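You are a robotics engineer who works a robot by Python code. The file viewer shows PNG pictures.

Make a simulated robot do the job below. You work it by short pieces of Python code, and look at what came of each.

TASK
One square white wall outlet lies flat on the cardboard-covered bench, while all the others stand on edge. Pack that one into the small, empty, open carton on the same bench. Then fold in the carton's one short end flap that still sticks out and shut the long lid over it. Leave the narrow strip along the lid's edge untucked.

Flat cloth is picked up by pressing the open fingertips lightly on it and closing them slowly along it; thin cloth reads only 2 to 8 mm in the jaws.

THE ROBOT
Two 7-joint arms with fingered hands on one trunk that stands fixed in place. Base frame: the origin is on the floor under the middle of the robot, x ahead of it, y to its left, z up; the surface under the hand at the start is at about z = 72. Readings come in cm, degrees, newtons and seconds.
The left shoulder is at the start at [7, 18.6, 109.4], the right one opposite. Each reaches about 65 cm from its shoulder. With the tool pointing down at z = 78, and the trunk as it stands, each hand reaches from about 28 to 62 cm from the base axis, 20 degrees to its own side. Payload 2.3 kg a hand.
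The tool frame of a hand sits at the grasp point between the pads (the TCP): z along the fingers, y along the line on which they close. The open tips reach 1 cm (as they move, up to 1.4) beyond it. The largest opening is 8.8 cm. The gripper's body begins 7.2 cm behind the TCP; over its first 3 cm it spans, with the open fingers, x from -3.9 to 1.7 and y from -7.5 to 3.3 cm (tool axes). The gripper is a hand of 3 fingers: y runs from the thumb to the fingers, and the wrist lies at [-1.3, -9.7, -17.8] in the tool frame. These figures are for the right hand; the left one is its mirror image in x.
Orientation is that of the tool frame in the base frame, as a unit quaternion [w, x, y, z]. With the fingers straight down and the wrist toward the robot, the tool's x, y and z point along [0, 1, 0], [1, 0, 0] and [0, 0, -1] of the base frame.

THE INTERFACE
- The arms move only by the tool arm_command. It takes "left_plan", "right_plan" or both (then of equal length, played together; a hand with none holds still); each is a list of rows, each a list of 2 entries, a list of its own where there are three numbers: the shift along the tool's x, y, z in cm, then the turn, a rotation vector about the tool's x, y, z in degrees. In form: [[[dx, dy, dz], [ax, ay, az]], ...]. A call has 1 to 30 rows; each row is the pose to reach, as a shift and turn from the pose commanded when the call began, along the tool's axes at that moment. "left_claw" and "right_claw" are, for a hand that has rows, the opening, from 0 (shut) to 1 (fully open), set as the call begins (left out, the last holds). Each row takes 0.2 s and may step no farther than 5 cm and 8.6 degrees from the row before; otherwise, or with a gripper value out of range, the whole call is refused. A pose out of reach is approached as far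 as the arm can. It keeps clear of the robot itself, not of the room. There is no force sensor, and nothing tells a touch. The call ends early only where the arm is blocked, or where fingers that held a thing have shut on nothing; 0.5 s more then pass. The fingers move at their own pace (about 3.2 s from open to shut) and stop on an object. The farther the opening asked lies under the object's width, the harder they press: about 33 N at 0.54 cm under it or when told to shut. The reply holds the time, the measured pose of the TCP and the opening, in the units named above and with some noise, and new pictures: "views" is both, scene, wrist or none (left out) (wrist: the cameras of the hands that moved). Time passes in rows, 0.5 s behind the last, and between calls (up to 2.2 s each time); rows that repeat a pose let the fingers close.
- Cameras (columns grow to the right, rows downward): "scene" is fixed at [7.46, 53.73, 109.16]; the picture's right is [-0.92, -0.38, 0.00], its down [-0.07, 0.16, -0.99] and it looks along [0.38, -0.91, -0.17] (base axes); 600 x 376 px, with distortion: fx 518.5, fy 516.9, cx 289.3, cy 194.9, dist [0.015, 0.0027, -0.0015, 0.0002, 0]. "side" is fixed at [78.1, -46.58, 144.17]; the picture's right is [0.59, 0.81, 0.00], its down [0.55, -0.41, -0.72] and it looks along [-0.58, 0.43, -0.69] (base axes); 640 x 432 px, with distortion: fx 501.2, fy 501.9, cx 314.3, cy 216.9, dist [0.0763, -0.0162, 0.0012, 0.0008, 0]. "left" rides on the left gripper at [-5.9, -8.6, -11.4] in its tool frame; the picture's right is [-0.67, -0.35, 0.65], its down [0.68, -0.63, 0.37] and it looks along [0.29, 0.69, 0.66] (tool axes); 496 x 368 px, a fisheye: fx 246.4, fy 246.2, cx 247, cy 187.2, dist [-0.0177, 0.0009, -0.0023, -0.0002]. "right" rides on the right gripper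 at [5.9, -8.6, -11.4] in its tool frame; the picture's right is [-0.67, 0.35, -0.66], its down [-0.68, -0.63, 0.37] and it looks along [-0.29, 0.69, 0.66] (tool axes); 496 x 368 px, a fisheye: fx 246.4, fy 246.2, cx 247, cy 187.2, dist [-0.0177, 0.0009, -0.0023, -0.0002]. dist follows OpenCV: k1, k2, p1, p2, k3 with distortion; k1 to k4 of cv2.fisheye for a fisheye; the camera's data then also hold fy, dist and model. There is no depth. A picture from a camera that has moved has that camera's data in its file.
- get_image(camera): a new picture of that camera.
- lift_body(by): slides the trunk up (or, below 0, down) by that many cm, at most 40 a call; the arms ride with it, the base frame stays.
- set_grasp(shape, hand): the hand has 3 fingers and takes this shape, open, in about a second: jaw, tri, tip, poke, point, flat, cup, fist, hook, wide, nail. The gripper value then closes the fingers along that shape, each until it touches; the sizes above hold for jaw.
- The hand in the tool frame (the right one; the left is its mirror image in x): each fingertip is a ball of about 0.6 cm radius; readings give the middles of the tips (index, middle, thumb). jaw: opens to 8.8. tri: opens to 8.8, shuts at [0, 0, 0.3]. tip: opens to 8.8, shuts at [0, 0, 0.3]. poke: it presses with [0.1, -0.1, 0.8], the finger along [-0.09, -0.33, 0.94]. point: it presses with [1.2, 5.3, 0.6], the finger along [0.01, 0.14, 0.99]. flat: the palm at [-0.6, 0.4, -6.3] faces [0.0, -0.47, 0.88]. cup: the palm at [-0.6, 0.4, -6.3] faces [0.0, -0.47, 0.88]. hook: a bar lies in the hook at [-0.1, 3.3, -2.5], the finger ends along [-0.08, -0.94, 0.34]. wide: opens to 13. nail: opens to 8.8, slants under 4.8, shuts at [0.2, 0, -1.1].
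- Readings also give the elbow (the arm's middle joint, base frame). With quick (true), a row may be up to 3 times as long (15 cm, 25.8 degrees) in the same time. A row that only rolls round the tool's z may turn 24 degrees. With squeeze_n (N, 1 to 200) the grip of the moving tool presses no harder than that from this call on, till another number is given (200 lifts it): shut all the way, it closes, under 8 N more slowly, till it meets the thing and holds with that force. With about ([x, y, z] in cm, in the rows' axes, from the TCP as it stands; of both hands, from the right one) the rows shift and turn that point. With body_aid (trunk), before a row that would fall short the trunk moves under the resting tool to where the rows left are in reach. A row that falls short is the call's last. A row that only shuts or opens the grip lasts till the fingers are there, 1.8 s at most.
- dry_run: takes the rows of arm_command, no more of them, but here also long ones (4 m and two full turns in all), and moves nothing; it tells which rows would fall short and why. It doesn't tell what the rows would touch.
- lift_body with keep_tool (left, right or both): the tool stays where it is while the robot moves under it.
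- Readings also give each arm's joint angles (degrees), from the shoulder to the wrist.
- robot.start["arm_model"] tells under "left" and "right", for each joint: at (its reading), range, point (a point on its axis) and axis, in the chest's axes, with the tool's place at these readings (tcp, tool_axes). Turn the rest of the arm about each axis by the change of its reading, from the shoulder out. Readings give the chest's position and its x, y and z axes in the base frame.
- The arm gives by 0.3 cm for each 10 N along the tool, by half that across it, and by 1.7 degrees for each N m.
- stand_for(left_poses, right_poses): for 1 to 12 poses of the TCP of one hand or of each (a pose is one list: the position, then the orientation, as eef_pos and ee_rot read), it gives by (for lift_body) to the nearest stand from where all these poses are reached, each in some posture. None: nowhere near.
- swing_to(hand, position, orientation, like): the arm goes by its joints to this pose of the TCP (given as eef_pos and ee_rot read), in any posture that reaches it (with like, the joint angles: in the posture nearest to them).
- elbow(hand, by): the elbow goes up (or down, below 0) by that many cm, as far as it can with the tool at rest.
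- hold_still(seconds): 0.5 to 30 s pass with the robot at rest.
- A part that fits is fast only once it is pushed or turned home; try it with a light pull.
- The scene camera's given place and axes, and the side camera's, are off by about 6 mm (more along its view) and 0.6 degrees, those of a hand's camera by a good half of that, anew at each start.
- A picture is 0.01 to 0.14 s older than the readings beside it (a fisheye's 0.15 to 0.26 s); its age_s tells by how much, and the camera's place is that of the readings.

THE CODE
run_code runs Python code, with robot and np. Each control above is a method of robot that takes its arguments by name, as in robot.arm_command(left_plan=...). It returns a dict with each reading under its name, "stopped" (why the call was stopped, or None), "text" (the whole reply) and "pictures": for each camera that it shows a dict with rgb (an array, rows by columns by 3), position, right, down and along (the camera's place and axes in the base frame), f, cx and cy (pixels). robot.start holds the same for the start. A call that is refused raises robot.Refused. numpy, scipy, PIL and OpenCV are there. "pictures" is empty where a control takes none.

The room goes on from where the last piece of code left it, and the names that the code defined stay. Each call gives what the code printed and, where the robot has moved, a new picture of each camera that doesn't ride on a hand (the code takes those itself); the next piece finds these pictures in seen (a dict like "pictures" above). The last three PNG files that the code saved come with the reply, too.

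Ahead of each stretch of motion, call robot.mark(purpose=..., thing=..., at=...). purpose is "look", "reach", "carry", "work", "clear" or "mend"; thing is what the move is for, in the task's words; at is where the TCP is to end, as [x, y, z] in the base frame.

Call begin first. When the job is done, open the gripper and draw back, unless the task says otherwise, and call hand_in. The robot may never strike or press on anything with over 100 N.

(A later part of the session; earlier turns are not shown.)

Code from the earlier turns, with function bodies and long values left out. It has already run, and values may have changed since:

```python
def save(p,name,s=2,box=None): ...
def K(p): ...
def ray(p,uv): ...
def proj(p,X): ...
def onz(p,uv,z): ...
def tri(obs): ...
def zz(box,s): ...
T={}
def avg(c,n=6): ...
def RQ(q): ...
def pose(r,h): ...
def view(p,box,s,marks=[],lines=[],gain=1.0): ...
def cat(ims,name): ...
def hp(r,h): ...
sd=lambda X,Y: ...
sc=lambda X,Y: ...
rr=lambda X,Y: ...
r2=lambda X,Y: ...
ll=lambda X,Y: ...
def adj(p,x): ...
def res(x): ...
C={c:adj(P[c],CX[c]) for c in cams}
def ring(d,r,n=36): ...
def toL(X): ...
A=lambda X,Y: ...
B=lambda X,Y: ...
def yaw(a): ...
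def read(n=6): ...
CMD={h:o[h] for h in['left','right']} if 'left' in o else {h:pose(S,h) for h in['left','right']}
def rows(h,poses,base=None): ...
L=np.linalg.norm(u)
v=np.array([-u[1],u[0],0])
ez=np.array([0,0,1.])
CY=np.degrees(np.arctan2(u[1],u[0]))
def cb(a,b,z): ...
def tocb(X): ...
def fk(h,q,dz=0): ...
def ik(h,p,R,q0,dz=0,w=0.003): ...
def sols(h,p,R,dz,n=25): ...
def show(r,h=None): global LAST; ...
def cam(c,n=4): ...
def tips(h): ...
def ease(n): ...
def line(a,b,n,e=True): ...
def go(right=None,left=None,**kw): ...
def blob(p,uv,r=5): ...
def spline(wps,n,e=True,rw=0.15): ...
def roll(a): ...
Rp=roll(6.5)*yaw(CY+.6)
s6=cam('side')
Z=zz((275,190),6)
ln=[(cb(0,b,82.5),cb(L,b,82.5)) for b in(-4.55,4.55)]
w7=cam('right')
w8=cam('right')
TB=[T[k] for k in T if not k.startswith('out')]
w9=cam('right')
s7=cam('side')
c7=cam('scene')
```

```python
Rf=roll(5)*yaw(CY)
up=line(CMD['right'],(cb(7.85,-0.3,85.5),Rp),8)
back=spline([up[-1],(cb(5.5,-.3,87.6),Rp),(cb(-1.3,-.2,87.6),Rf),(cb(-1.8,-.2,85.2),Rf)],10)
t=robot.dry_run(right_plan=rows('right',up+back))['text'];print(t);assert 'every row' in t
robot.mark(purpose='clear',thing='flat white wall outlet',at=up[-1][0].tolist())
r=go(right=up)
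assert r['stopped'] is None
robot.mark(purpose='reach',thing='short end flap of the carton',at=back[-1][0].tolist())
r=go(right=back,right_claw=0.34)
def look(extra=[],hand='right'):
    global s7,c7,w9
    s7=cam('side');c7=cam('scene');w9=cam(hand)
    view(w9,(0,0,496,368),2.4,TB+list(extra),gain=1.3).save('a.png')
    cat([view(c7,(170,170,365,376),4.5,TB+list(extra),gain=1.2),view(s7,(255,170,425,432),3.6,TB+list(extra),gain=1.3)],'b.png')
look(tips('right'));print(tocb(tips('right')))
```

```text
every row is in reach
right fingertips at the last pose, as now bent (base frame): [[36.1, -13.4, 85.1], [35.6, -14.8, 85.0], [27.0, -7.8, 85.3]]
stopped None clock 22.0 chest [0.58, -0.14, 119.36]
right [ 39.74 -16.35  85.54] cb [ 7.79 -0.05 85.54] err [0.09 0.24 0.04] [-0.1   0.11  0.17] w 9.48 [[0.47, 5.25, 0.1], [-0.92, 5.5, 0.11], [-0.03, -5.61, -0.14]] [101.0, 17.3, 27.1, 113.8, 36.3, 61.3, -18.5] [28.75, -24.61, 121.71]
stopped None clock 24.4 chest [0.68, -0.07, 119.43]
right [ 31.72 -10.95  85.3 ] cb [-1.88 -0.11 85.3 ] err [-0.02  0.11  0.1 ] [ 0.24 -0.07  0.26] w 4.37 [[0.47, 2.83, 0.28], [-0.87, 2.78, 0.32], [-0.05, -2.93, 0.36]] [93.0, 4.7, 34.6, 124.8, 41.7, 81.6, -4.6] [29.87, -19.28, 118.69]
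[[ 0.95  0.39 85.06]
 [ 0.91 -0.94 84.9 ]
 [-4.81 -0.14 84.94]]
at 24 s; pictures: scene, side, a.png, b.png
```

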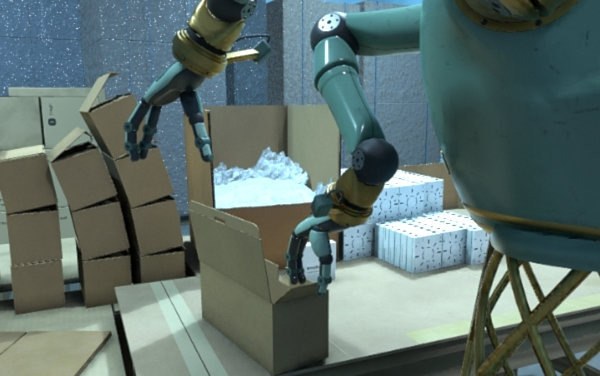

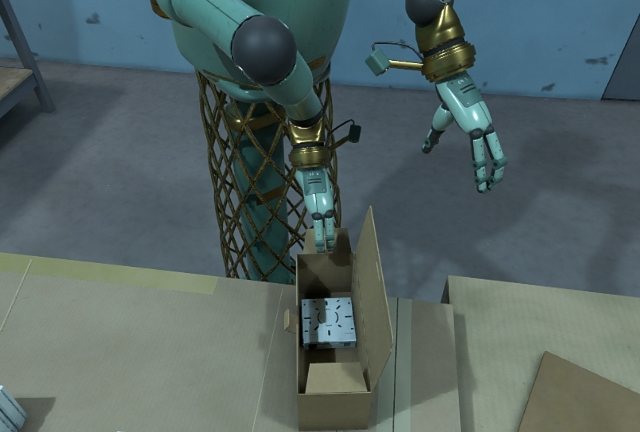

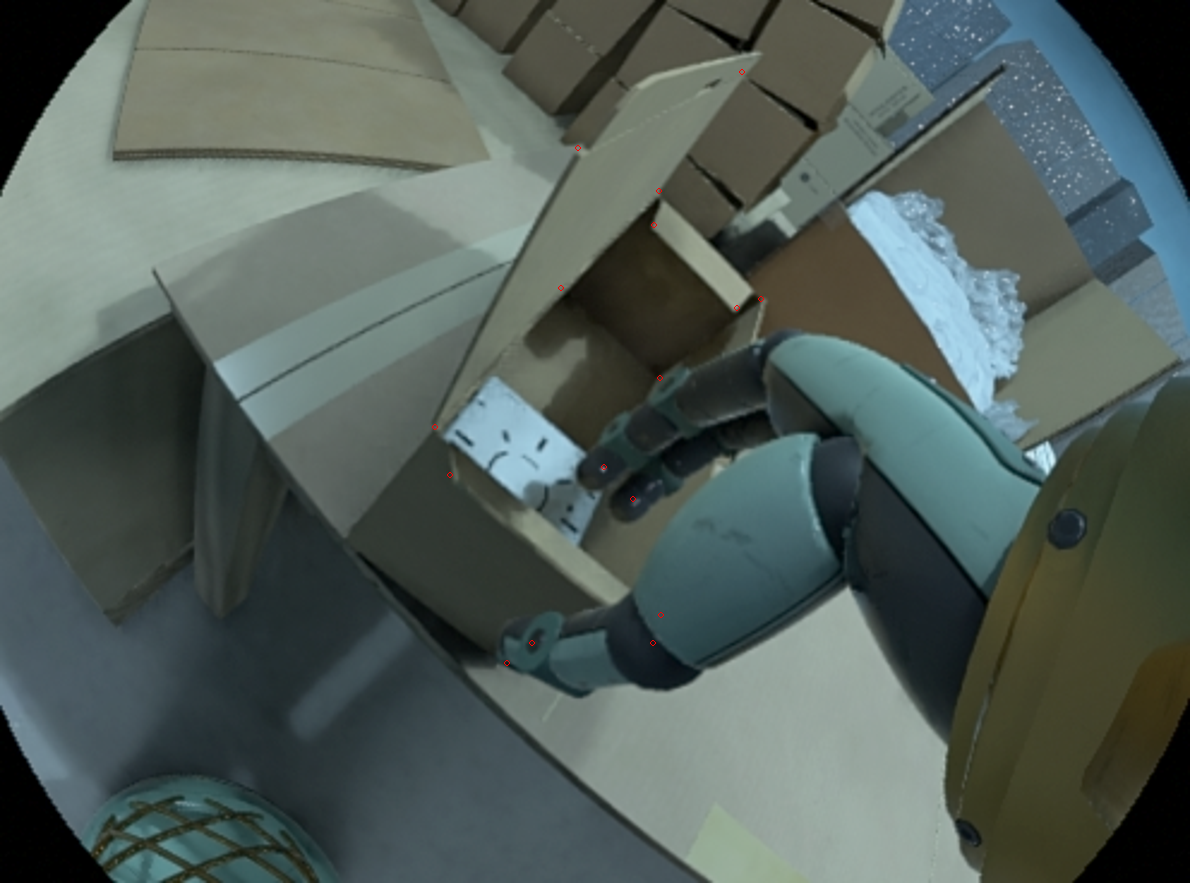

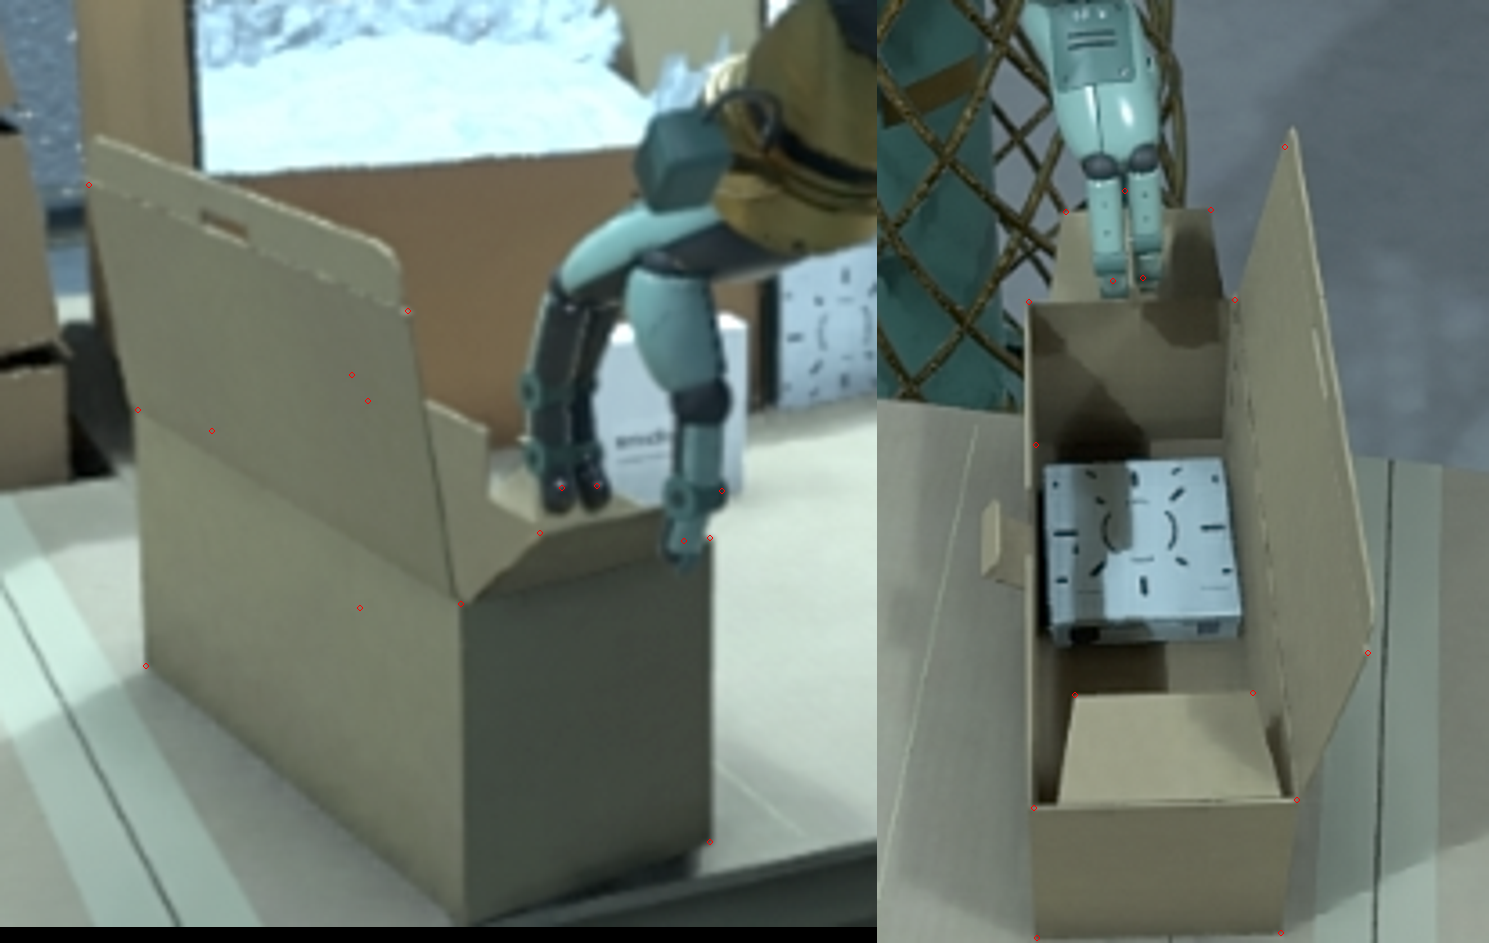

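```python
th=lambda a,h:(cb(a+2.95,-.1,82.5+h+.35),Rf)
def onflap(t,r=3.3,o=.8): t=np.radians(t);return th(r*np.cos(t)-o*np.sin(t),r*np.sin(t)+o*np.cos(t))
path=spline([CMD['right'],th(-3.75,2.25),th(-2.85,2.95),th(-1.85,3.35),th(-.8,3.45),onflap(70,3.35),onflap(50)],12)
robot.mark(purpose='work',thing='short end flap of the carton',at=onflap(0,3.1)[0].tolist())
r=go(right=path)
look(tips('right'));print(tocb(tips('right')))
```

```text
stopped None clock 27.3 chest [0.7, -0.11, 119.42]
right [ 37.   -14.25  85.86] cb [ 4.34  0.14 85.86] err [ 0.04  0.26 -0.03] [ 0.34 -0.01  0.21] w 4.37 [[0.47, 2.83, 0.28], [-0.87, 2.78, 0.32], [-0.05, -2.93, 0.36]] [99.7, 12.8, 29.9, 118.8, 39.5, 68.4, -14.3] [29.74, -22.56, 121.4]
[[ 7.17  0.64 85.62]
 [ 7.13 -0.69 85.45]
 [ 1.41  0.11 85.51]]
at 27 s; pictures: scene, side, a.png, b.png
```

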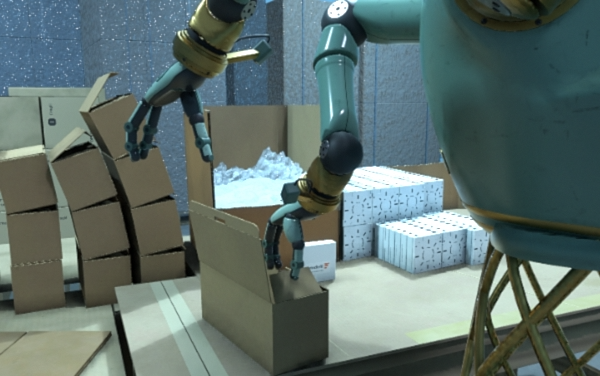

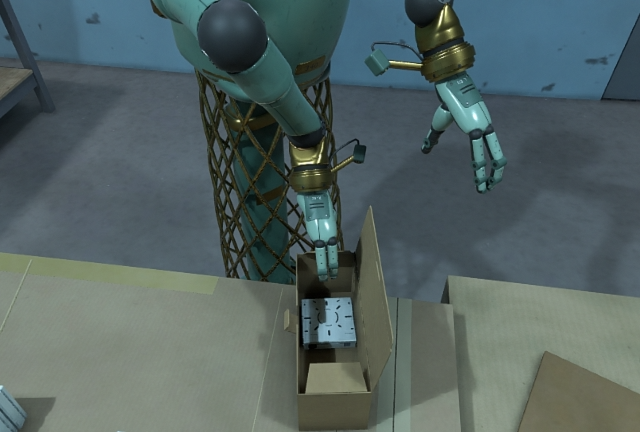

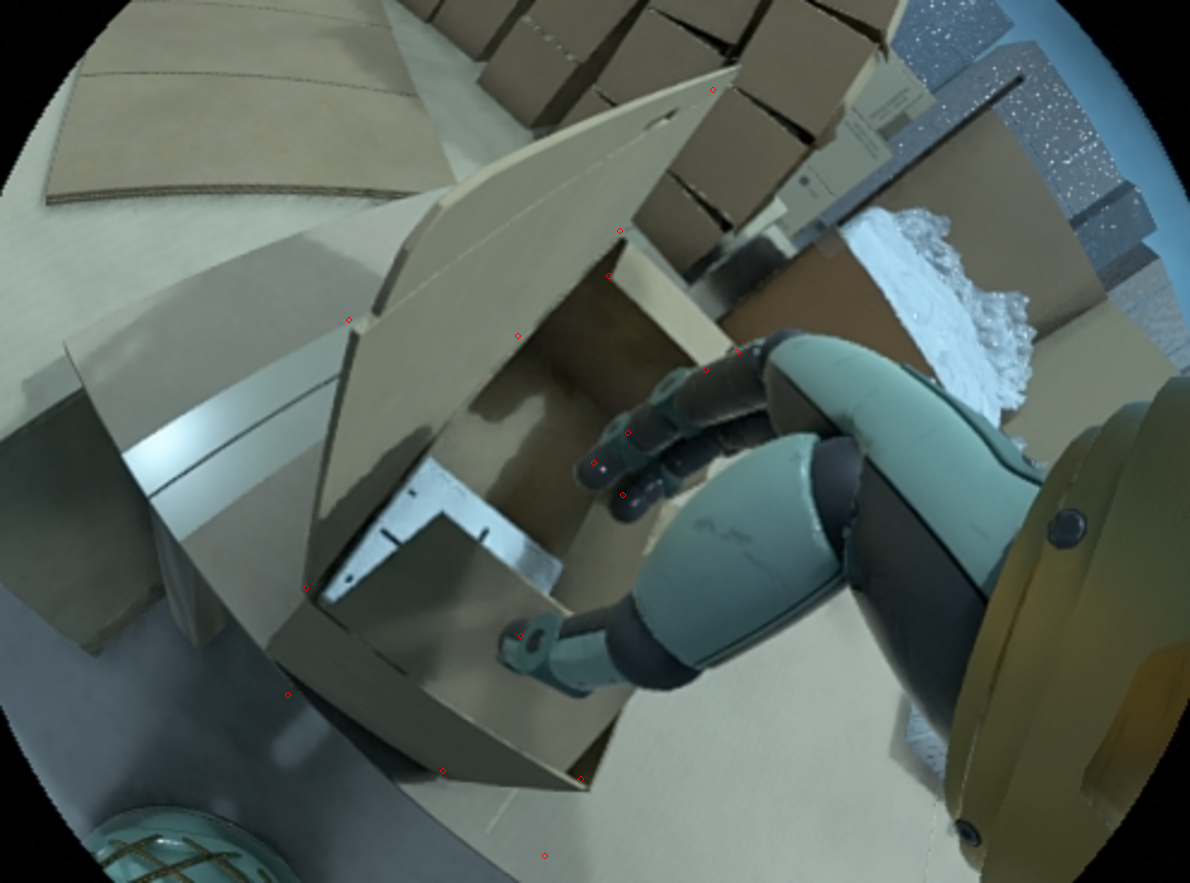

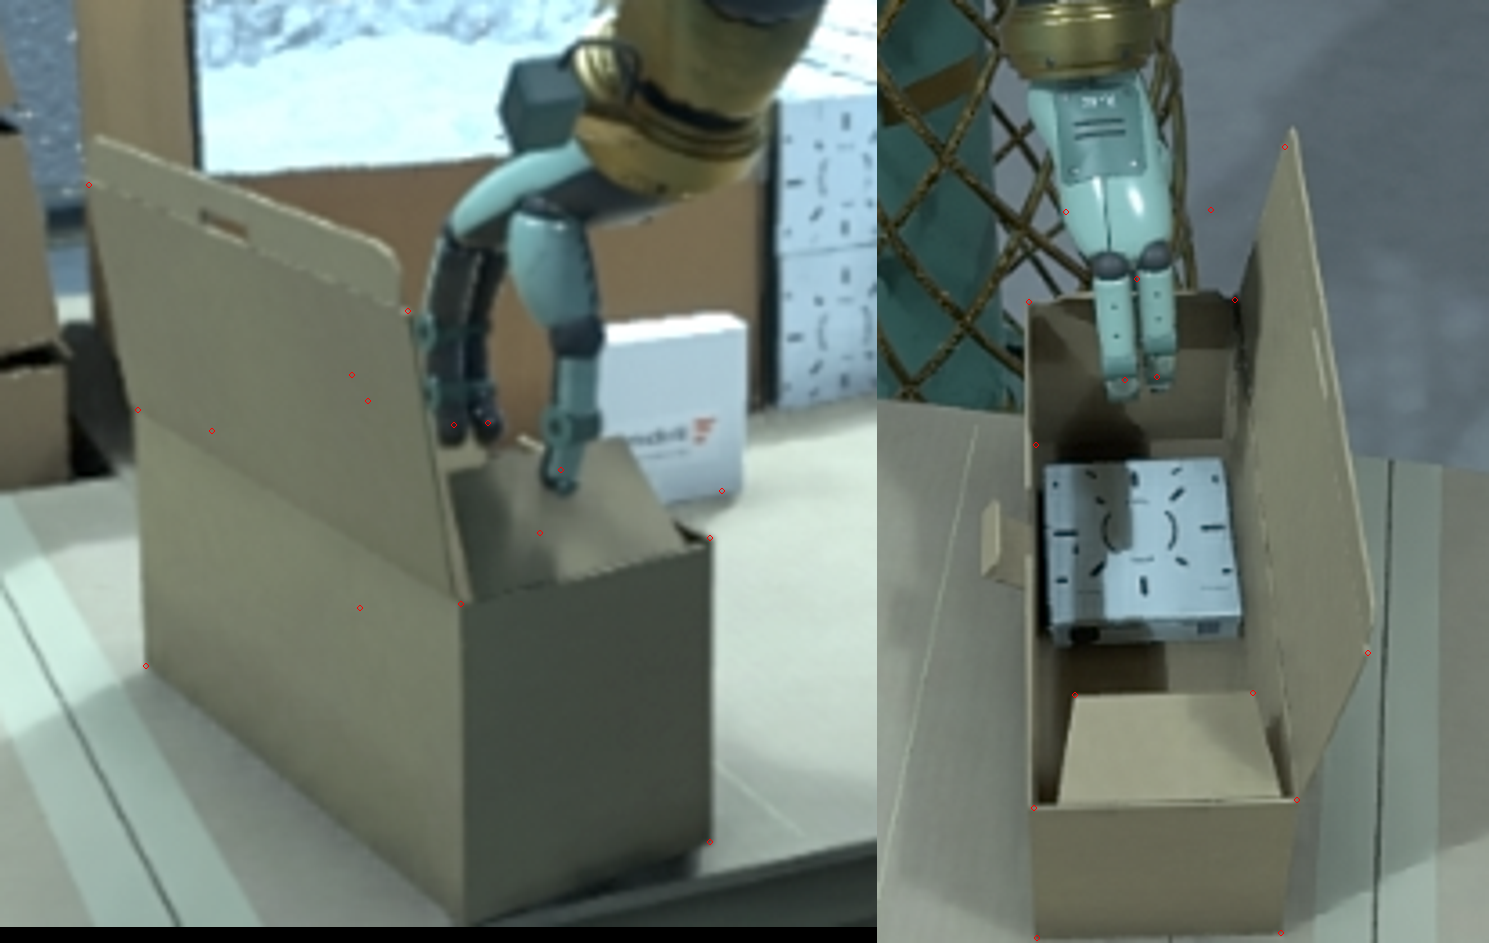

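```python
path=spline([CMD['right'],onflap(35),onflap(20,3.25),onflap(5,3.2),onflap(-5,3.15)],7)
r=go(right=path)
def flapmarks(angs): return [cb(4.25*np.cos(np.radians(t)),b,82.55+4.25*np.sin(np.radians(t))) for t in angs for b in(-3.05,3.7)]
TB=[T[k] for k in T if k.startswith(('top','bot'))]
look(flapmarks([20,0,-20]));print(tocb(tips('right')));sA=s7;cA=c7
```

```text
stopped None clock 29.0 chest [0.56, -0.08, 119.41]
right [ 38.28 -15.19  83.51] cb [ 5.93  0.09 83.51] err [-0.08  0.28  0.14] [0.28 0.09 0.21] w 4.36 [[0.47, 2.83, 0.28], [-0.87, 2.78, 0.32], [0.0, -2.93, 0.19]] [95.5, 13.1, 27.9, 111.3, 36.8, 64.0, -15.6] [29.75, -22.93, 119.76]
[[ 8.76  0.59 83.26]
 [ 8.71 -0.74 83.1 ]
 [ 3.    0.09 83.33]]
at 29 s; pictures: scene, side, a.png, b.png
```

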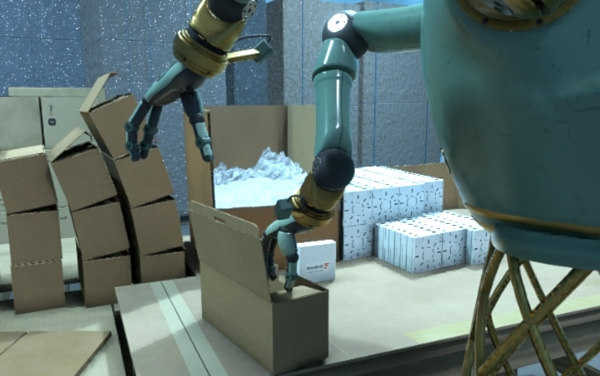

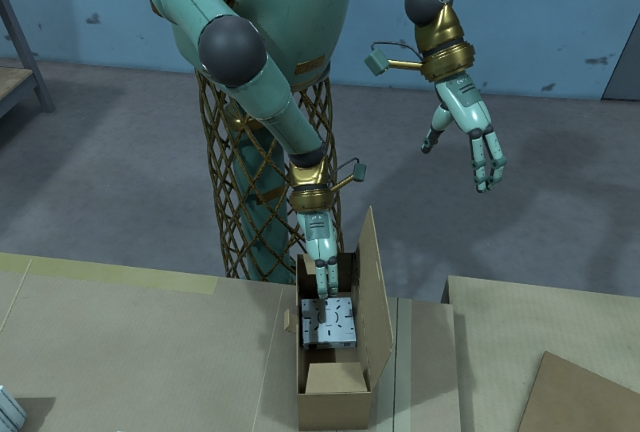

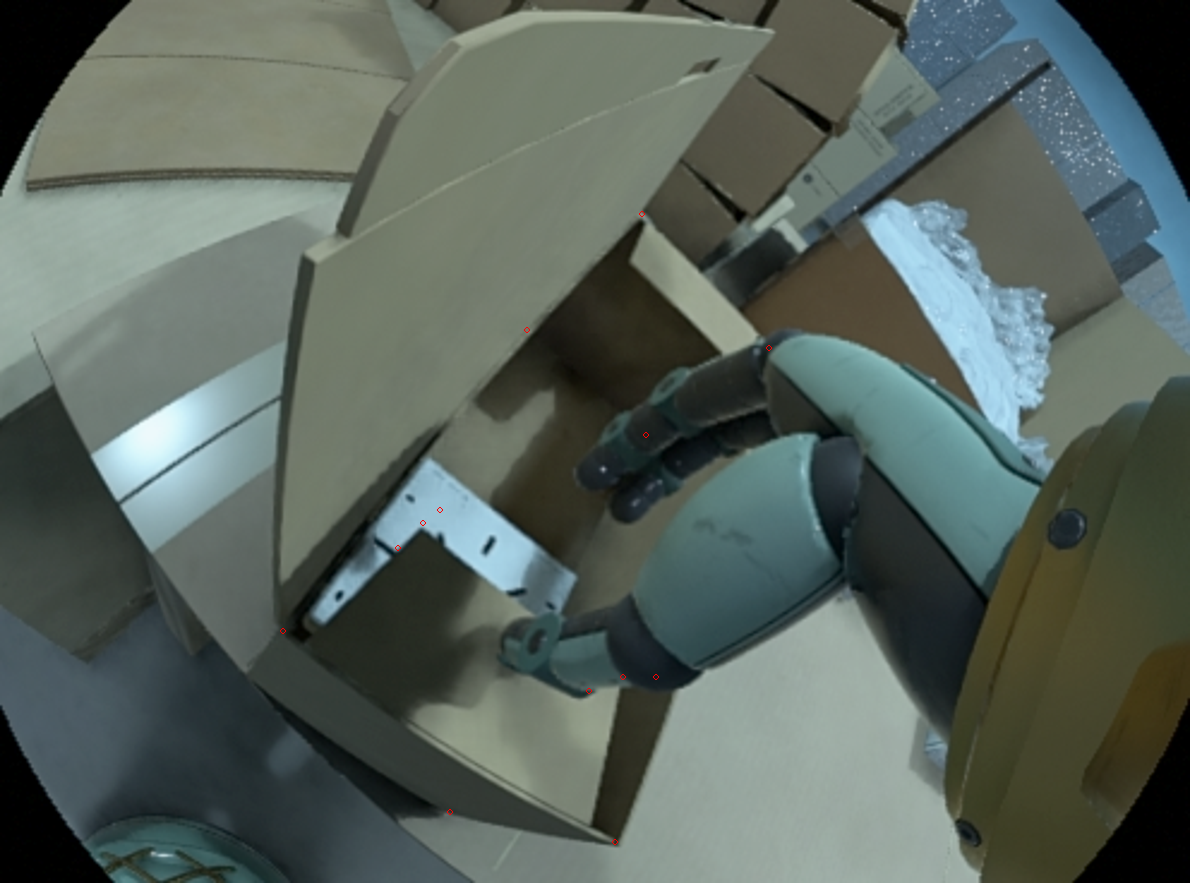

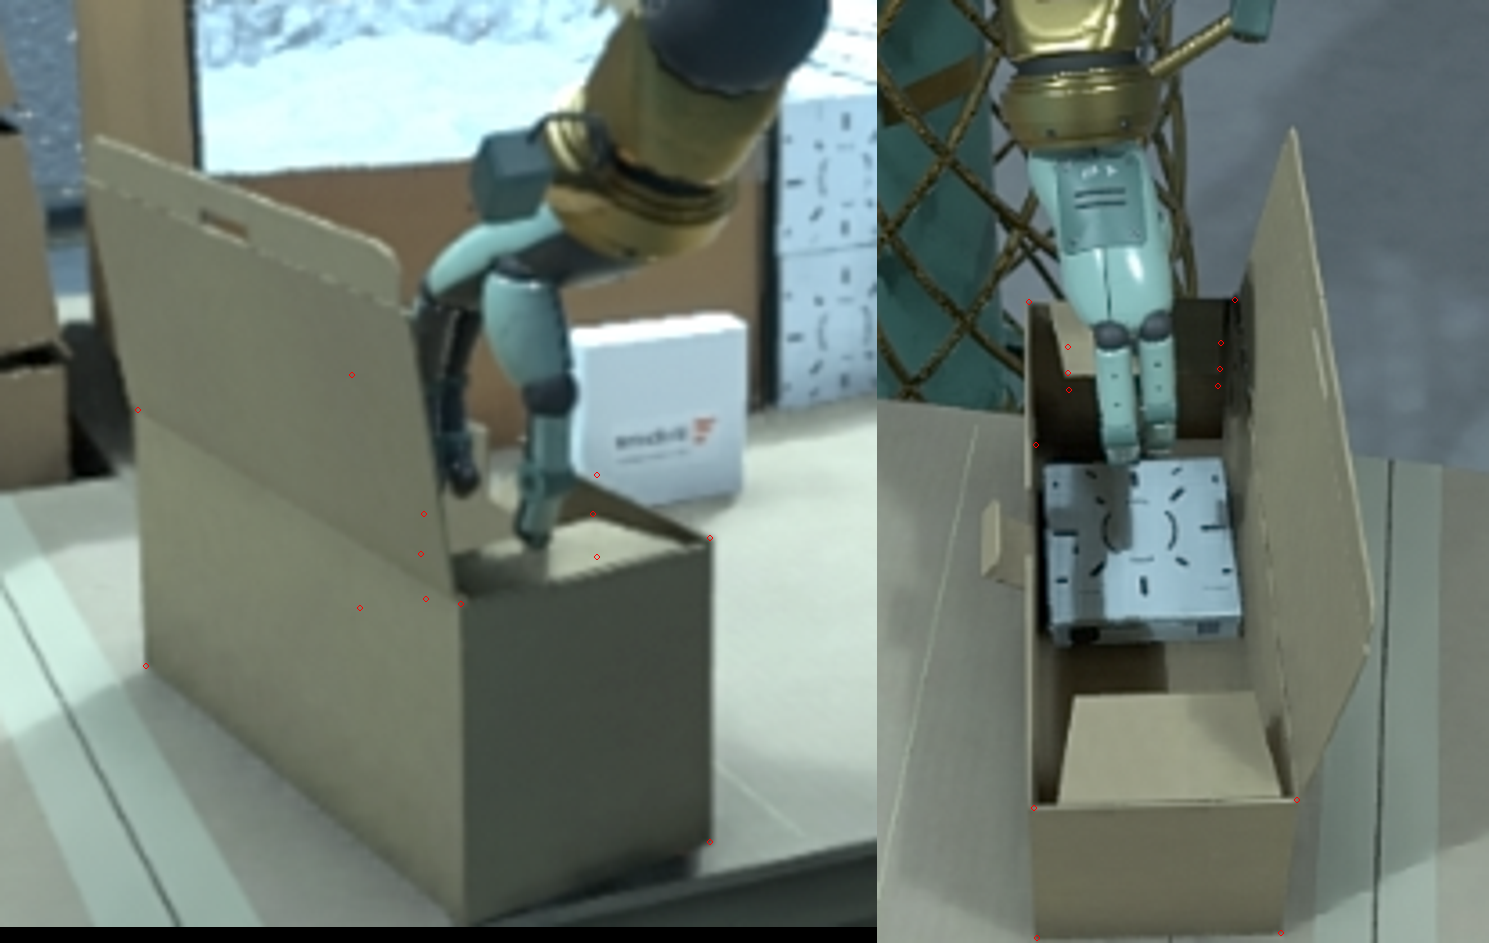

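```python
tg=(CMD['right'][0]+2.2*ez-0.6*v,Rf)
robot.mark(purpose='clear',thing='short end flap of the carton',at=tg[0].tolist())
r=go(right=line(CMD['right'],tg,4))
look(flapmarks([20,0,-20]))
def onlid(ph,r=7.6,o=.85,a=7.5):
    t=np.radians(ph);R=roll(-(12+28*min(ph,100)/100))*yaw(CY)
    return cb(a,4.75-r*np.cos(t)+o*np.sin(t),82.6+r*np.sin(t)+o*np.cos(t))-R.apply([0,0,.2]),R
lp=[onlid(100,o=3)]+[onlid(p) for p in range(100,-1,-10)]
print(robot.dry_run(left_plan=rows('left',lp))['text'])
q=np.array(LAST['left_joint angles'])
for p,R in lp:
    q,e=ik('left',p,R,q,10);J=fk('left',q,10)[2];print(q.round(),round(e,2),tocb(p),'elbow',J[3],'wrist',tocb(J[5]))
```

```text
stopped None clock 30.1 chest [0.73, -0.18, 119.43]
right [ 37.9  -15.88  85.6 ] cb [ 6.01 -0.7  85.6 ] err [-0.12  0.09  0.03] [ 0.29 -0.16  0.2 ] w 4.37 [[0.47, 2.83, 0.28], [-0.87, 2.78, 0.32], [-0.03, -2.91, 0.35]] [100.5, 15.2, 27.5, 117.0, 37.4, 64.9, -15.7] [29.66, -23.52, 121.48]
left hand would fall short: row 8, 9, 10, 11, 12 (row 8: the arm would meet the other arm; short by 1.4 cm and 3.0 degrees; the last pose is in reach with the trunk moved by -20.0 cm; with body_aid the robot looks for a place from which the rows are in reach)
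left fingertips at the last pose, as now bent (base frame): [[41.5, -21.6, 83.6], [42.4, -20.5, 83.2], [33.6, -15.6, 83.5]]
[ 88.  -8.  23.  49.  56. -32. -65.] 0.02 [ 7.5   9.15 89.72] elbow [ 29.54  14.73 116.45] wrist [ -2.21  21.55 102.53]
[ 89.  -8.  26.  54.  57. -27. -67.] 0.0 [ 7.5   7.04 90.09] elbow [ 29.55  14.27 117.2 ] wrist [ -2.19  19.45 102.9 ]
[ 92.  -9.  28.  59.  58. -21. -70.] 0.0 [ 7.5   5.72 90.36] elbow [ 29.54  13.8  118.25] wrist [ -2.19  17.49 103.76]
[ 93. -11.  31.  62.  59. -15. -72.] 0.0 [ 7.5   4.38 90.4 ] elbow [ 29.43  13.21 118.87] wrist [ -2.2   15.48 104.36]
[ 94. -12.  33.  64.  59.  -9. -74.] 0.0 [ 7.5   3.05 90.2 ] elbow [ 29.26  12.51 119.12] wrist [ -2.2   13.46 104.69]
[ 94. -14.  35.  65.  59.  -4. -75.] 0.0 [ 7.5   1.78 89.78] elbow [ 29.01  11.69 119.05] wrist [ -2.2   11.47 104.76]
[ 93. -17.  36.  65.  59.   1. -75.] 0.0 [ 7.5   0.6  89.15] elbow [ 28.67  10.7  118.77] wrist [ -2.2    9.55 104.58]
[ 92. -20.  36.  63.  59.   4. -75.] 0.0 [ 7.5  -0.45 88.32] elbow [ 28.18   9.52 118.35] wrist [ -2.2    7.73 104.17]
[ 90. -23.  36.  61.  62.   8. -79.] 0.0 [ 7.5  -1.34 87.32] elbow [ 27.62   8.44 117.65] wrist [ -2.2    6.06 103.55]
[ 85. -23.  41.  58.  66.  14. -91.] 0.0 [ 7.5  -2.04 86.19] elbow [ 27.32   8.28 115.97] wrist [ -2.2    4.55 102.76]
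[ 79. -23.  47.  53.  64.  21. -99.] 0.0 [ 7.5  -2.54 84.95] elbow [ 26.79   8.12 114.  ] wrist [ -2.2    3.24 101.82]
[  71.  -23.   55.   48.   59.   27. -107.] 0.0 [ 7.5  -2.81 83.65] elbow [ 25.92   7.94 111.78] wrist [ -2.2    2.14 100.78]
at 30 s; pictures: scene, side, a.png, b.png
```

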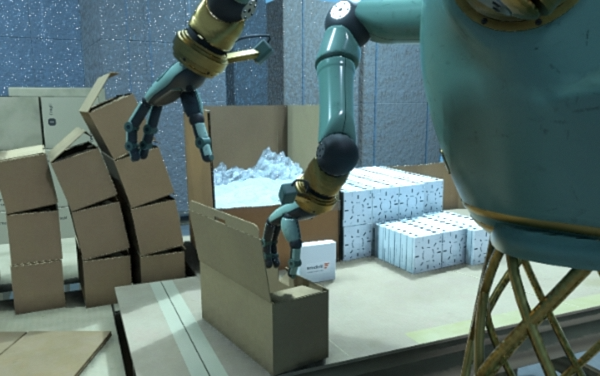

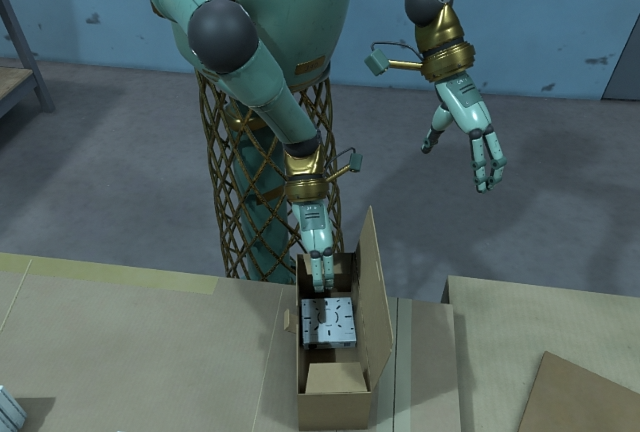

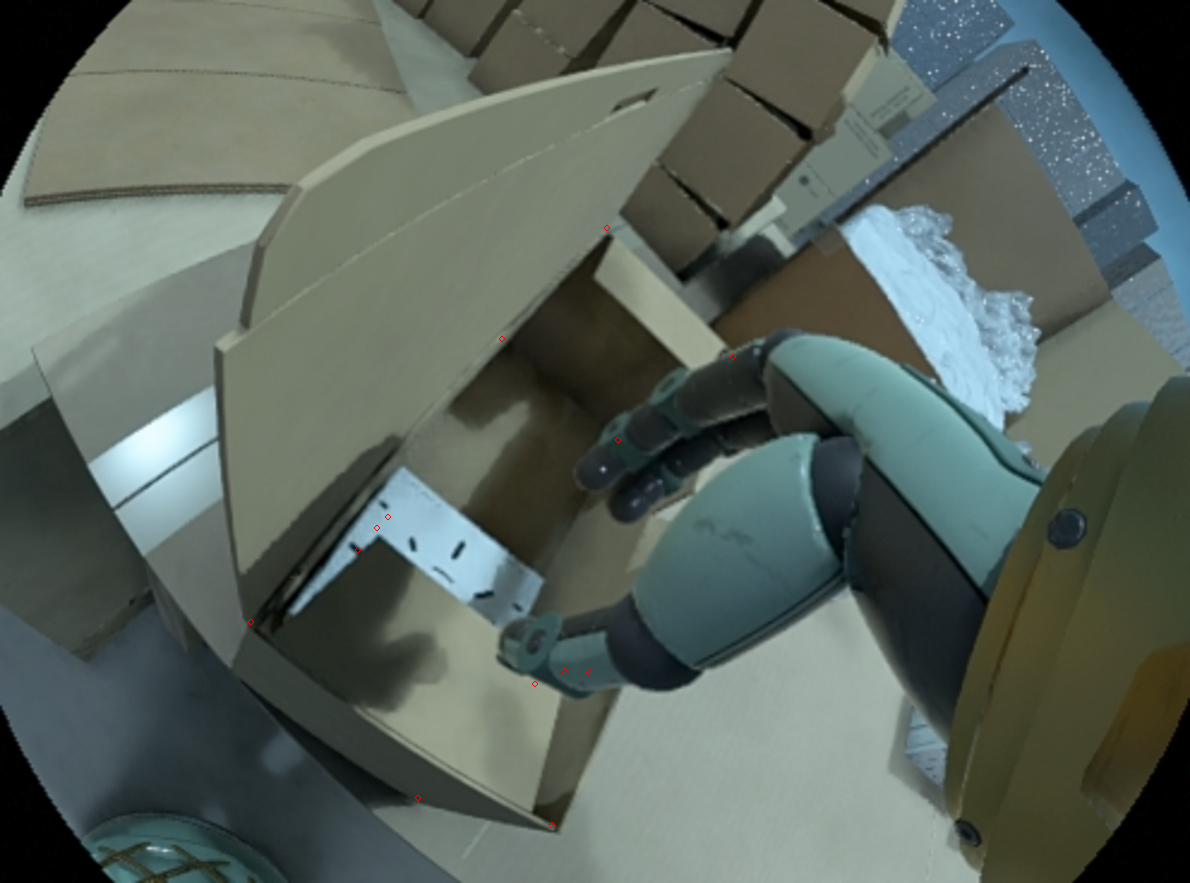

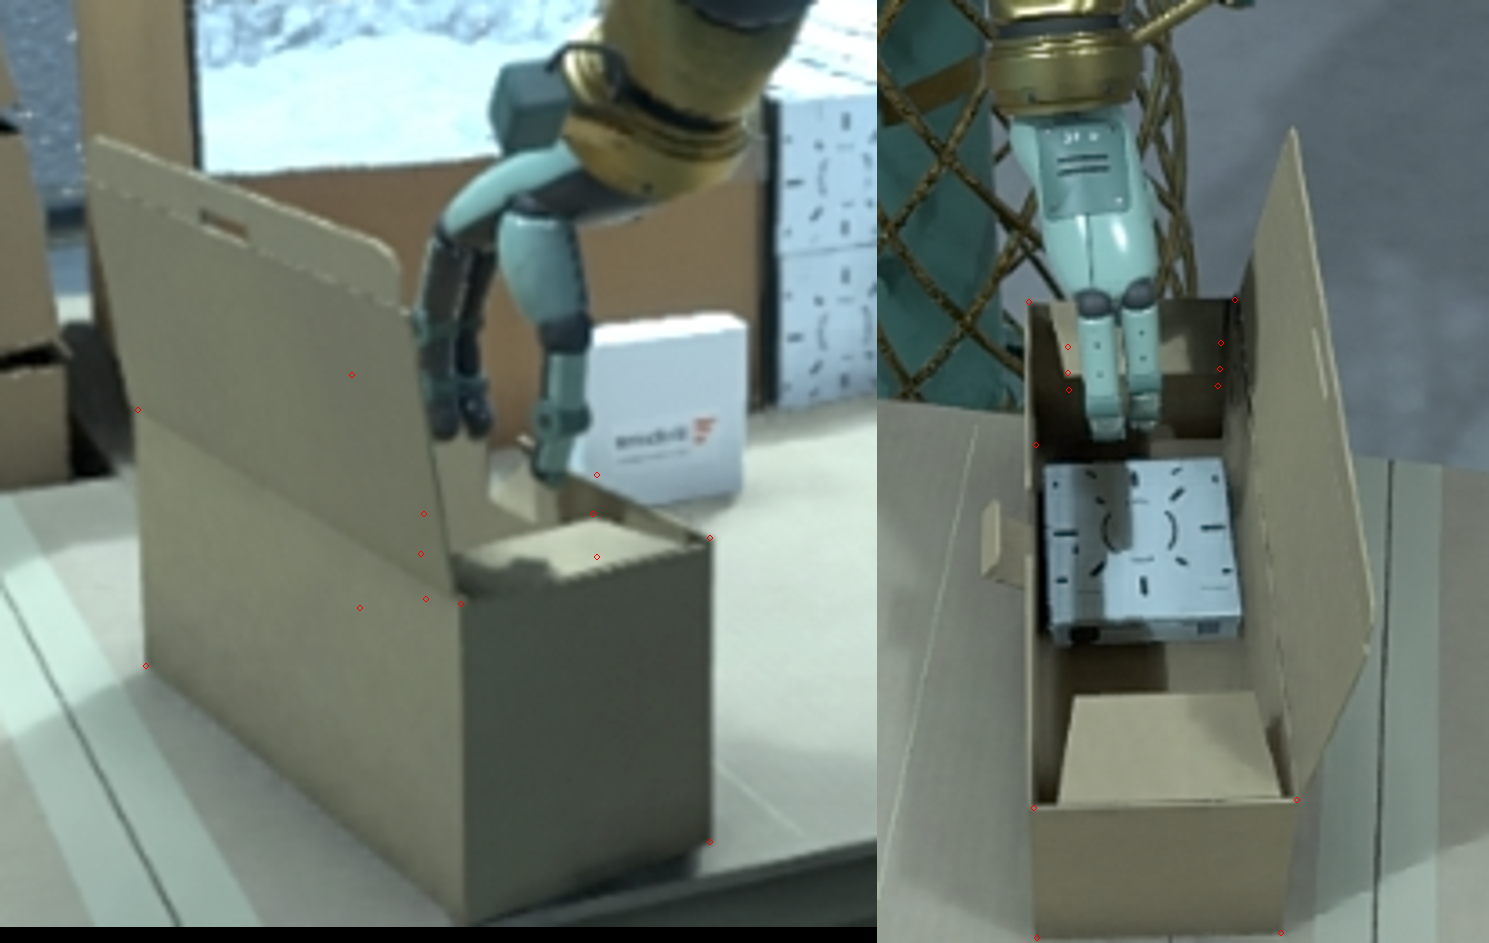

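```python
n=13
rpath=spline([CMD['right'],(cb(6.3,-6,89.5),Rf),(cb(7,-19,92),yaw(CY))],n)
lpath=spline([CMD['left'],(cb(6.5,13,94.5),roll(-26)*yaw(CY*.68)),onlid(100,o=2.2)],n)
sweep=[onlid(p) for p in range(100,-1,-10)]
print(robot.dry_run(left_plan=rows('left',lpath+sweep),right_plan=rows('right',rpath+[rpath[-1]]*len(sweep)))['text'])
q=np.array(LAST['left_joint angles'])
for p,R in lpath:
    q,e=ik('left',p,R,q,10);J=fk('left',q,10)[2];print(q.round(),round(e,2),tocb(p),'elbow',J[3],'cam',tocb(p+R.apply([-6.4,-9.6,-12.6])),'fing',tocb(p+R.apply([-.5,4.9,.3])))
```

```text
left hand would fall short: row 12, 13, 14 (row 12: joint 7 at its end (1 is at the shoulder); short by 0.8 cm and 2.0 degrees; the last pose is in reach with the trunk moved by -20.0 cm; with body_aid the robot looks for a place from which the rows are in reach)
right hand would fall short: row 11, 12, 13, 14, 15, 16, 17, 20, 21, 22 (row 11: joint 4 at its end (1 is at the shoulder); short by 1.4 cm and 1.0 degrees; the last pose is in reach with the trunk moved by 5.0 cm; with body_aid the robot looks for a place from which the rows are in reach)
left fingertips at the last pose, as now bent (base frame): [[41.5, -21.6, 83.6], [42.4, -20.5, 83.2], [33.6, -15.6, 83.5]]
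right fingertips at the last pose, as now bent (base frame): [[30.8, -32.6, 91.7], [30.1, -33.8, 91.7], [25.9, -29.8, 91.7]]
[124.  -0.  50.  89.  87.  49. -89.] 0.0 [  4.44  16.31 103.32] elbow [ 26.93  16.68 131.02] cam [  0.03   5.77 116.03] fing [  8.78  18.62 103.  ]
[122.   1.  50.  89.  86.  47. -89.] 0.0 [  4.53  16.17 102.62] elbow [ 27.22  17.2  130.57] cam [ -0.25   6.17 115.62] fing [  8.94  18.35 102.25]
[120.   2.  49.  90.  84.  42. -90.] 0.0 [  4.71  15.9  101.51] elbow [ 27.62  17.84 129.88] cam [ -0.64   6.79 114.94] fing [  9.22  17.86 101.09]
[117.   5.  48.  89.  83.  36. -92.] 0.0 [  4.98  15.48 100.1 ] elbow [ 28.2   18.73 128.65] cam [ -1.07   7.62 114.01] fing [ 9.6  17.14 99.63]
[113.   7.  49.  87.  83.  30. -98.] 0.0 [ 5.34 14.9  98.5 ] elbow [ 28.84  19.63 126.93] cam [ -1.44   8.6  112.86] fing [10.08 16.19 97.98]
[ 106.    9.   51.   83.   87.   25. -109.] 0.0 [ 5.79 14.18 96.81] elbow [ 29.45  20.49 124.57] cam [ -1.67   9.67 111.51] fing [10.62 15.05 96.29]
[  97.   12.   57.   77.   96.   24. -127.] 0.0 [ 6.29 13.36 95.16] elbow [ 29.86  21.43 121.15] cam [ -1.73  10.78 110.02] fing [11.18 13.8  94.67]
[  88.   13.   66.   70.  103.   25. -144.] 0.0 [ 6.76 12.44 93.63] elbow [ 29.79  21.77 117.71] cam [ -1.75  11.53 108.42] fing [11.67 12.55 93.25]
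[  80.   13.   73.   65.  108.   26. -158.] 0.0 [ 7.05 11.29 92.31] elbow [ 29.42  21.54 114.91] cam [ -1.89  11.74 106.87] fing [11.98 11.16 92.07]
[  73.   11.   80.   60.  113.   27. -169.] 0.0 [ 7.24 10.13 91.25] elbow [ 28.9   20.94 112.66] cam [ -2.01  11.73 105.53] fing [12.17  9.81 91.14]
[  60.    9.  105.   56.   93.   39. -172.] 0.11 [ 7.38  9.18 90.48] elbow [ 27.18  20.07 108.46] cam [ -2.07  11.66 104.5 ] fing [12.29  8.72 90.48]
[  57.    8.  108.   57.   90.   39. -172.] 0.6 [ 7.47  8.57 90.01] elbow [ 26.7   19.81 107.6 ] cam [ -2.1   11.59 103.84] fing [12.37  8.03 90.08]
[  56.    8.  108.   57.   90.   39. -172.] 0.77 [ 7.5   8.36 89.86] elbow [ 26.62  19.77 107.46] cam [ -2.1   11.56 103.62] fing [12.4   7.79 89.95]
at 30 s; pictures: scene, side
```

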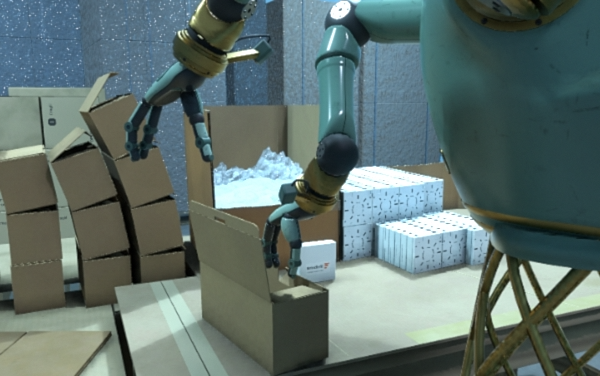

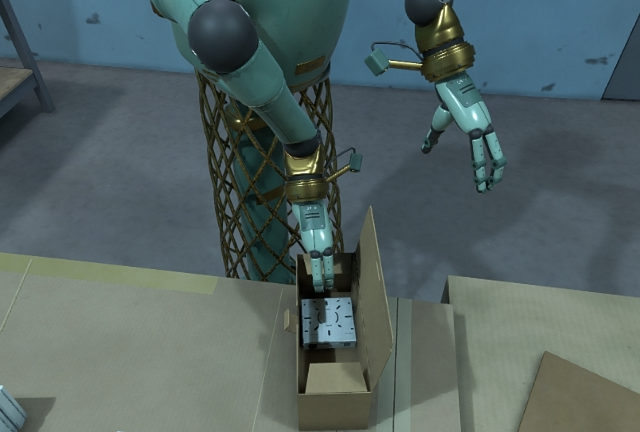

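```python
rpath=spline([CMD['right'],(cb(7.5,-6,87.8),Rf),(cb(12,-19,89),Rf)],n)
for r0,r1 in[(30,6),(27,6),(24,4)]:
    def onlid(ph,r=8.0,o=.85,a=7.5):
        t=np.radians(ph);R=roll(-(r1+(r0-r1)*(max(ph,0)/100)**1.5))*yaw(CY)
        return cb(a,4.75-r*np.cos(t)+o*np.sin(t),82.6+r*np.sin(t)+o*np.cos(t))-R.apply([0,0,.2]),R
    lpath=spline([CMD['left'],(cb(6.5,13,94.5),roll(-r0*.66)*yaw(CY*.68)),onlid(100,o=2.2)],n)
    sweep=[onlid(p) for p in range(100,-1,-10)]
    t=robot.dry_run(left_plan=rows('left',lpath+sweep),right_plan=rows('right',rpath+[rpath[-1]]*len(sweep)))['text'];print(r0,t)
    q=np.array(LAST['left_joint angles'])
    for i,(p,R) in enumerate(lpath+sweep):
        q,e=ik('left',p,R,q,10)
        if i%3==2:print(q.round(),round(e,2))
```

```text
30 every row is in reach
left fingertips at the last pose, as now bent (base frame): [[41.3, -21.9, 83.5], [42.1, -20.8, 83.3], [33.4, -15.9, 83.5]]
right fingertips at the last pose, as now bent (base frame): [[35.0, -35.4, 88.7], [34.2, -36.6, 88.6], [30.0, -32.6, 88.7]]
[121.   2.  49.  90.  84.  43. -89.] 0.0
[ 109.    6.   48.   84.   82.   27. -102.] 0.0
[  89.    9.   61.   70.   99.   21. -140.] 0.0
[  77.    8.   73.   62.  107.   23. -163.] 0.0
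[  83.    2.   62.   67.   96.   18. -141.] 0.01
[  86.   -8.   60.   69.   66.   26. -109.] 0.0
[  79.  -18.   61.   61.   57.   35. -105.] 0.0
[  61.  -23.   74.   46.   42.   41. -119.] 0.01
27 every row is in reach
left fingertips at the last pose, as now bent (base frame): [[41.3, -21.9, 83.5], [42.1, -20.8, 83.3], [33.4, -15.9, 83.5]]
right fingertips at the last pose, as now bent (base frame): [[35.0, -35.4, 88.7], [34.2, -36.6, 88.6], [30.0, -32.6, 88.7]]
[121.   1.  49.  90.  84.  43. -89.] 0.0
[ 109.    5.   48.   84.   81.   28. -100.] 0.0
[  92.    7.   57.   72.   95.   20. -134.] 0.0
[  80.    6.   68.   64.  103.   21. -155.] 0.0
[  86.    1.   59.   68.   91.   17. -134.] 0.01
[  87.   -9.   59.   69.   66.   26. -107.] 0.0
[  82.  -20.   56.   61.   60.   33. -102.] 0.0
[  61.  -23.   74.   46.   42.   41. -119.] 0.01
24 left hand would fall short: row 24 (row 24: the arm would meet the robot's body; short by 0.9 cm and 0.0 degrees; the last pose is in reach with the trunk moved by -20.0 cm; with body_aid the robot looks for a place from which the rows are in reach)
left fingertips at the last pose, as now bent (base frame): [[41.3, -21.9, 83.5], [42.1, -20.8, 83.3], [33.4, -15.9, 83.5]]
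right fingertips at the last pose, as now bent (base frame): [[35.0, -35.4, 88.7], [34.2, -36.6, 88.6], [30.0, -32.6, 88.7]]
[121.   1.  49.  89.  84.  43. -89.] 0.0
[110.   4.  48.  85.  80.  29. -99.] 0.0
[  94.    5.   54.   73.   92.   19. -128.] 0.0
[  84.    5.   62.   65.  100.   19. -148.] 0.0
[  88.   -1.   57.   69.   85.   18. -126.] 0.01
[  88.  -11.   57.   69.   65.   28. -105.] 0.0
[  82.  -21.   55.   60.   60.   34. -102.] 0.0
[  55.  -23.   86.   45.   31.   47. -126.] 0.07
at 30 s; pictures: scene, side
```

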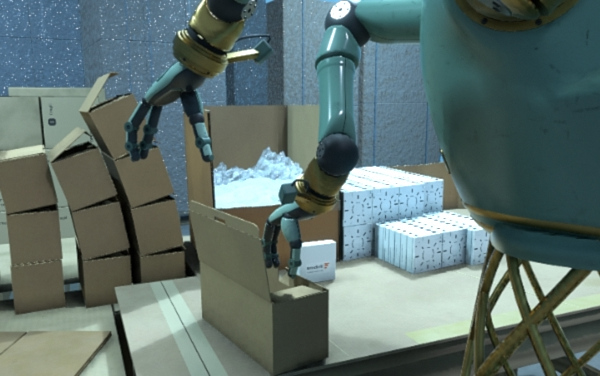

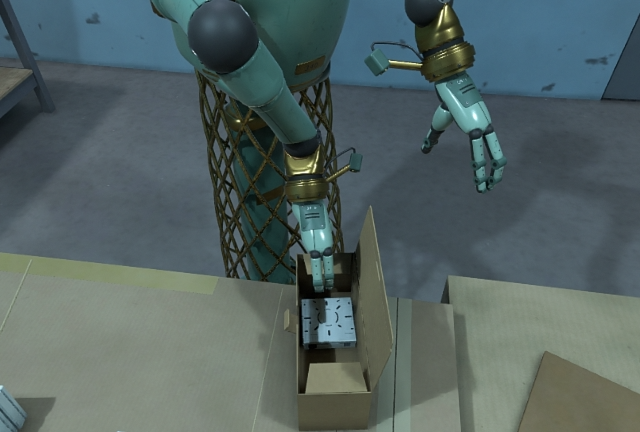

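```python
r0,r1=29,12
def onlid(ph,r=None,o=.85,a=7.3):
    r=r or 7.5+.5*max(ph,0)/100
    t=np.radians(ph);R=roll(-(r1+(r0-r1)*(max(ph,0)/100)**1.5))*yaw(CY)
    return cb(a,4.75-r*np.cos(t)+o*np.sin(t),82.6+r*np.sin(t)+o*np.cos(t))-R.apply([0,0,.2]),R
lpath=spline([CMD['left'],(cb(6.5,13,94.5),roll(-r0*.66)*yaw(CY*.68)),onlid(100,o=2.2)],n)
sweep=[onlid(p) for p in list(range(100,-1,-10))+[-4]]
t=robot.dry_run(left_plan=rows('left',lpath+sweep),right_plan=rows('right',rpath+[rpath[-1]]*len(sweep)))['text'];print(t)
assert 'every row' in t
robot.mark(purpose='reach',thing='long lid of the carton',at=lpath[-1][0].tolist())
r=go(left=lpath,right=rpath,right_claw=0.7)
def lidmarks(angs): return [cb(a,4.75-9.55*np.cos(np.radians(t)),82.55+9.55*np.sin(np.radians(t))) for t in angs for a in(0,L)]
look(lidmarks([100])+list(tips('left')),'left');print(tocb(tips('left')))
```

```text
every row is in reach
left fingertips at the last pose, as now bent (base frame): [[41.4, -21.4, 83.0], [42.2, -20.4, 82.6], [33.5, -15.4, 83.0]]
right fingertips at the last pose, as now bent (base frame): [[35.0, -35.4, 88.7], [34.2, -36.6, 88.6], [30.0, -32.6, 88.7]]
stopped None clock 33.9 chest [0.55, -0.29, 119.39]
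left [43.8  -8.98 90.22] cb [ 6.98  8.33 90.22] err [-0.3   0.12 -0.05] [0.24 0.11 0.23] w 8.77 [[-0.49, 4.9, 0.28], [0.9, 5.02, 0.35], [-0.01, -4.97, 0.06]] [80.5, 9.0, 67.0, 67.6, 104.3, 18.8, -155.3] [29.73, 20.01, 114.76]
right [ 32.4  -34.15  89.07] cb [ 11.78 -18.88  89.07] err [-0.12  0.22  0.07] [ 0.24  0.2  -0.04] w 9.05 [[0.65, 5.14, 0.21], [-0.81, 5.15, 0.21], [-0.01, -5.22, 0.13]] [131.6, 51.5, -14.8, 128.7, 1.7, 47.0, -21.7] [18.75, -36.81, 127.0]
[[11.89  7.78 90.19]
 [12.    8.97 89.46]
 [ 2.01  8.27 90.19]]
at 34 s; pictures: scene, side, a.png, b.png
```

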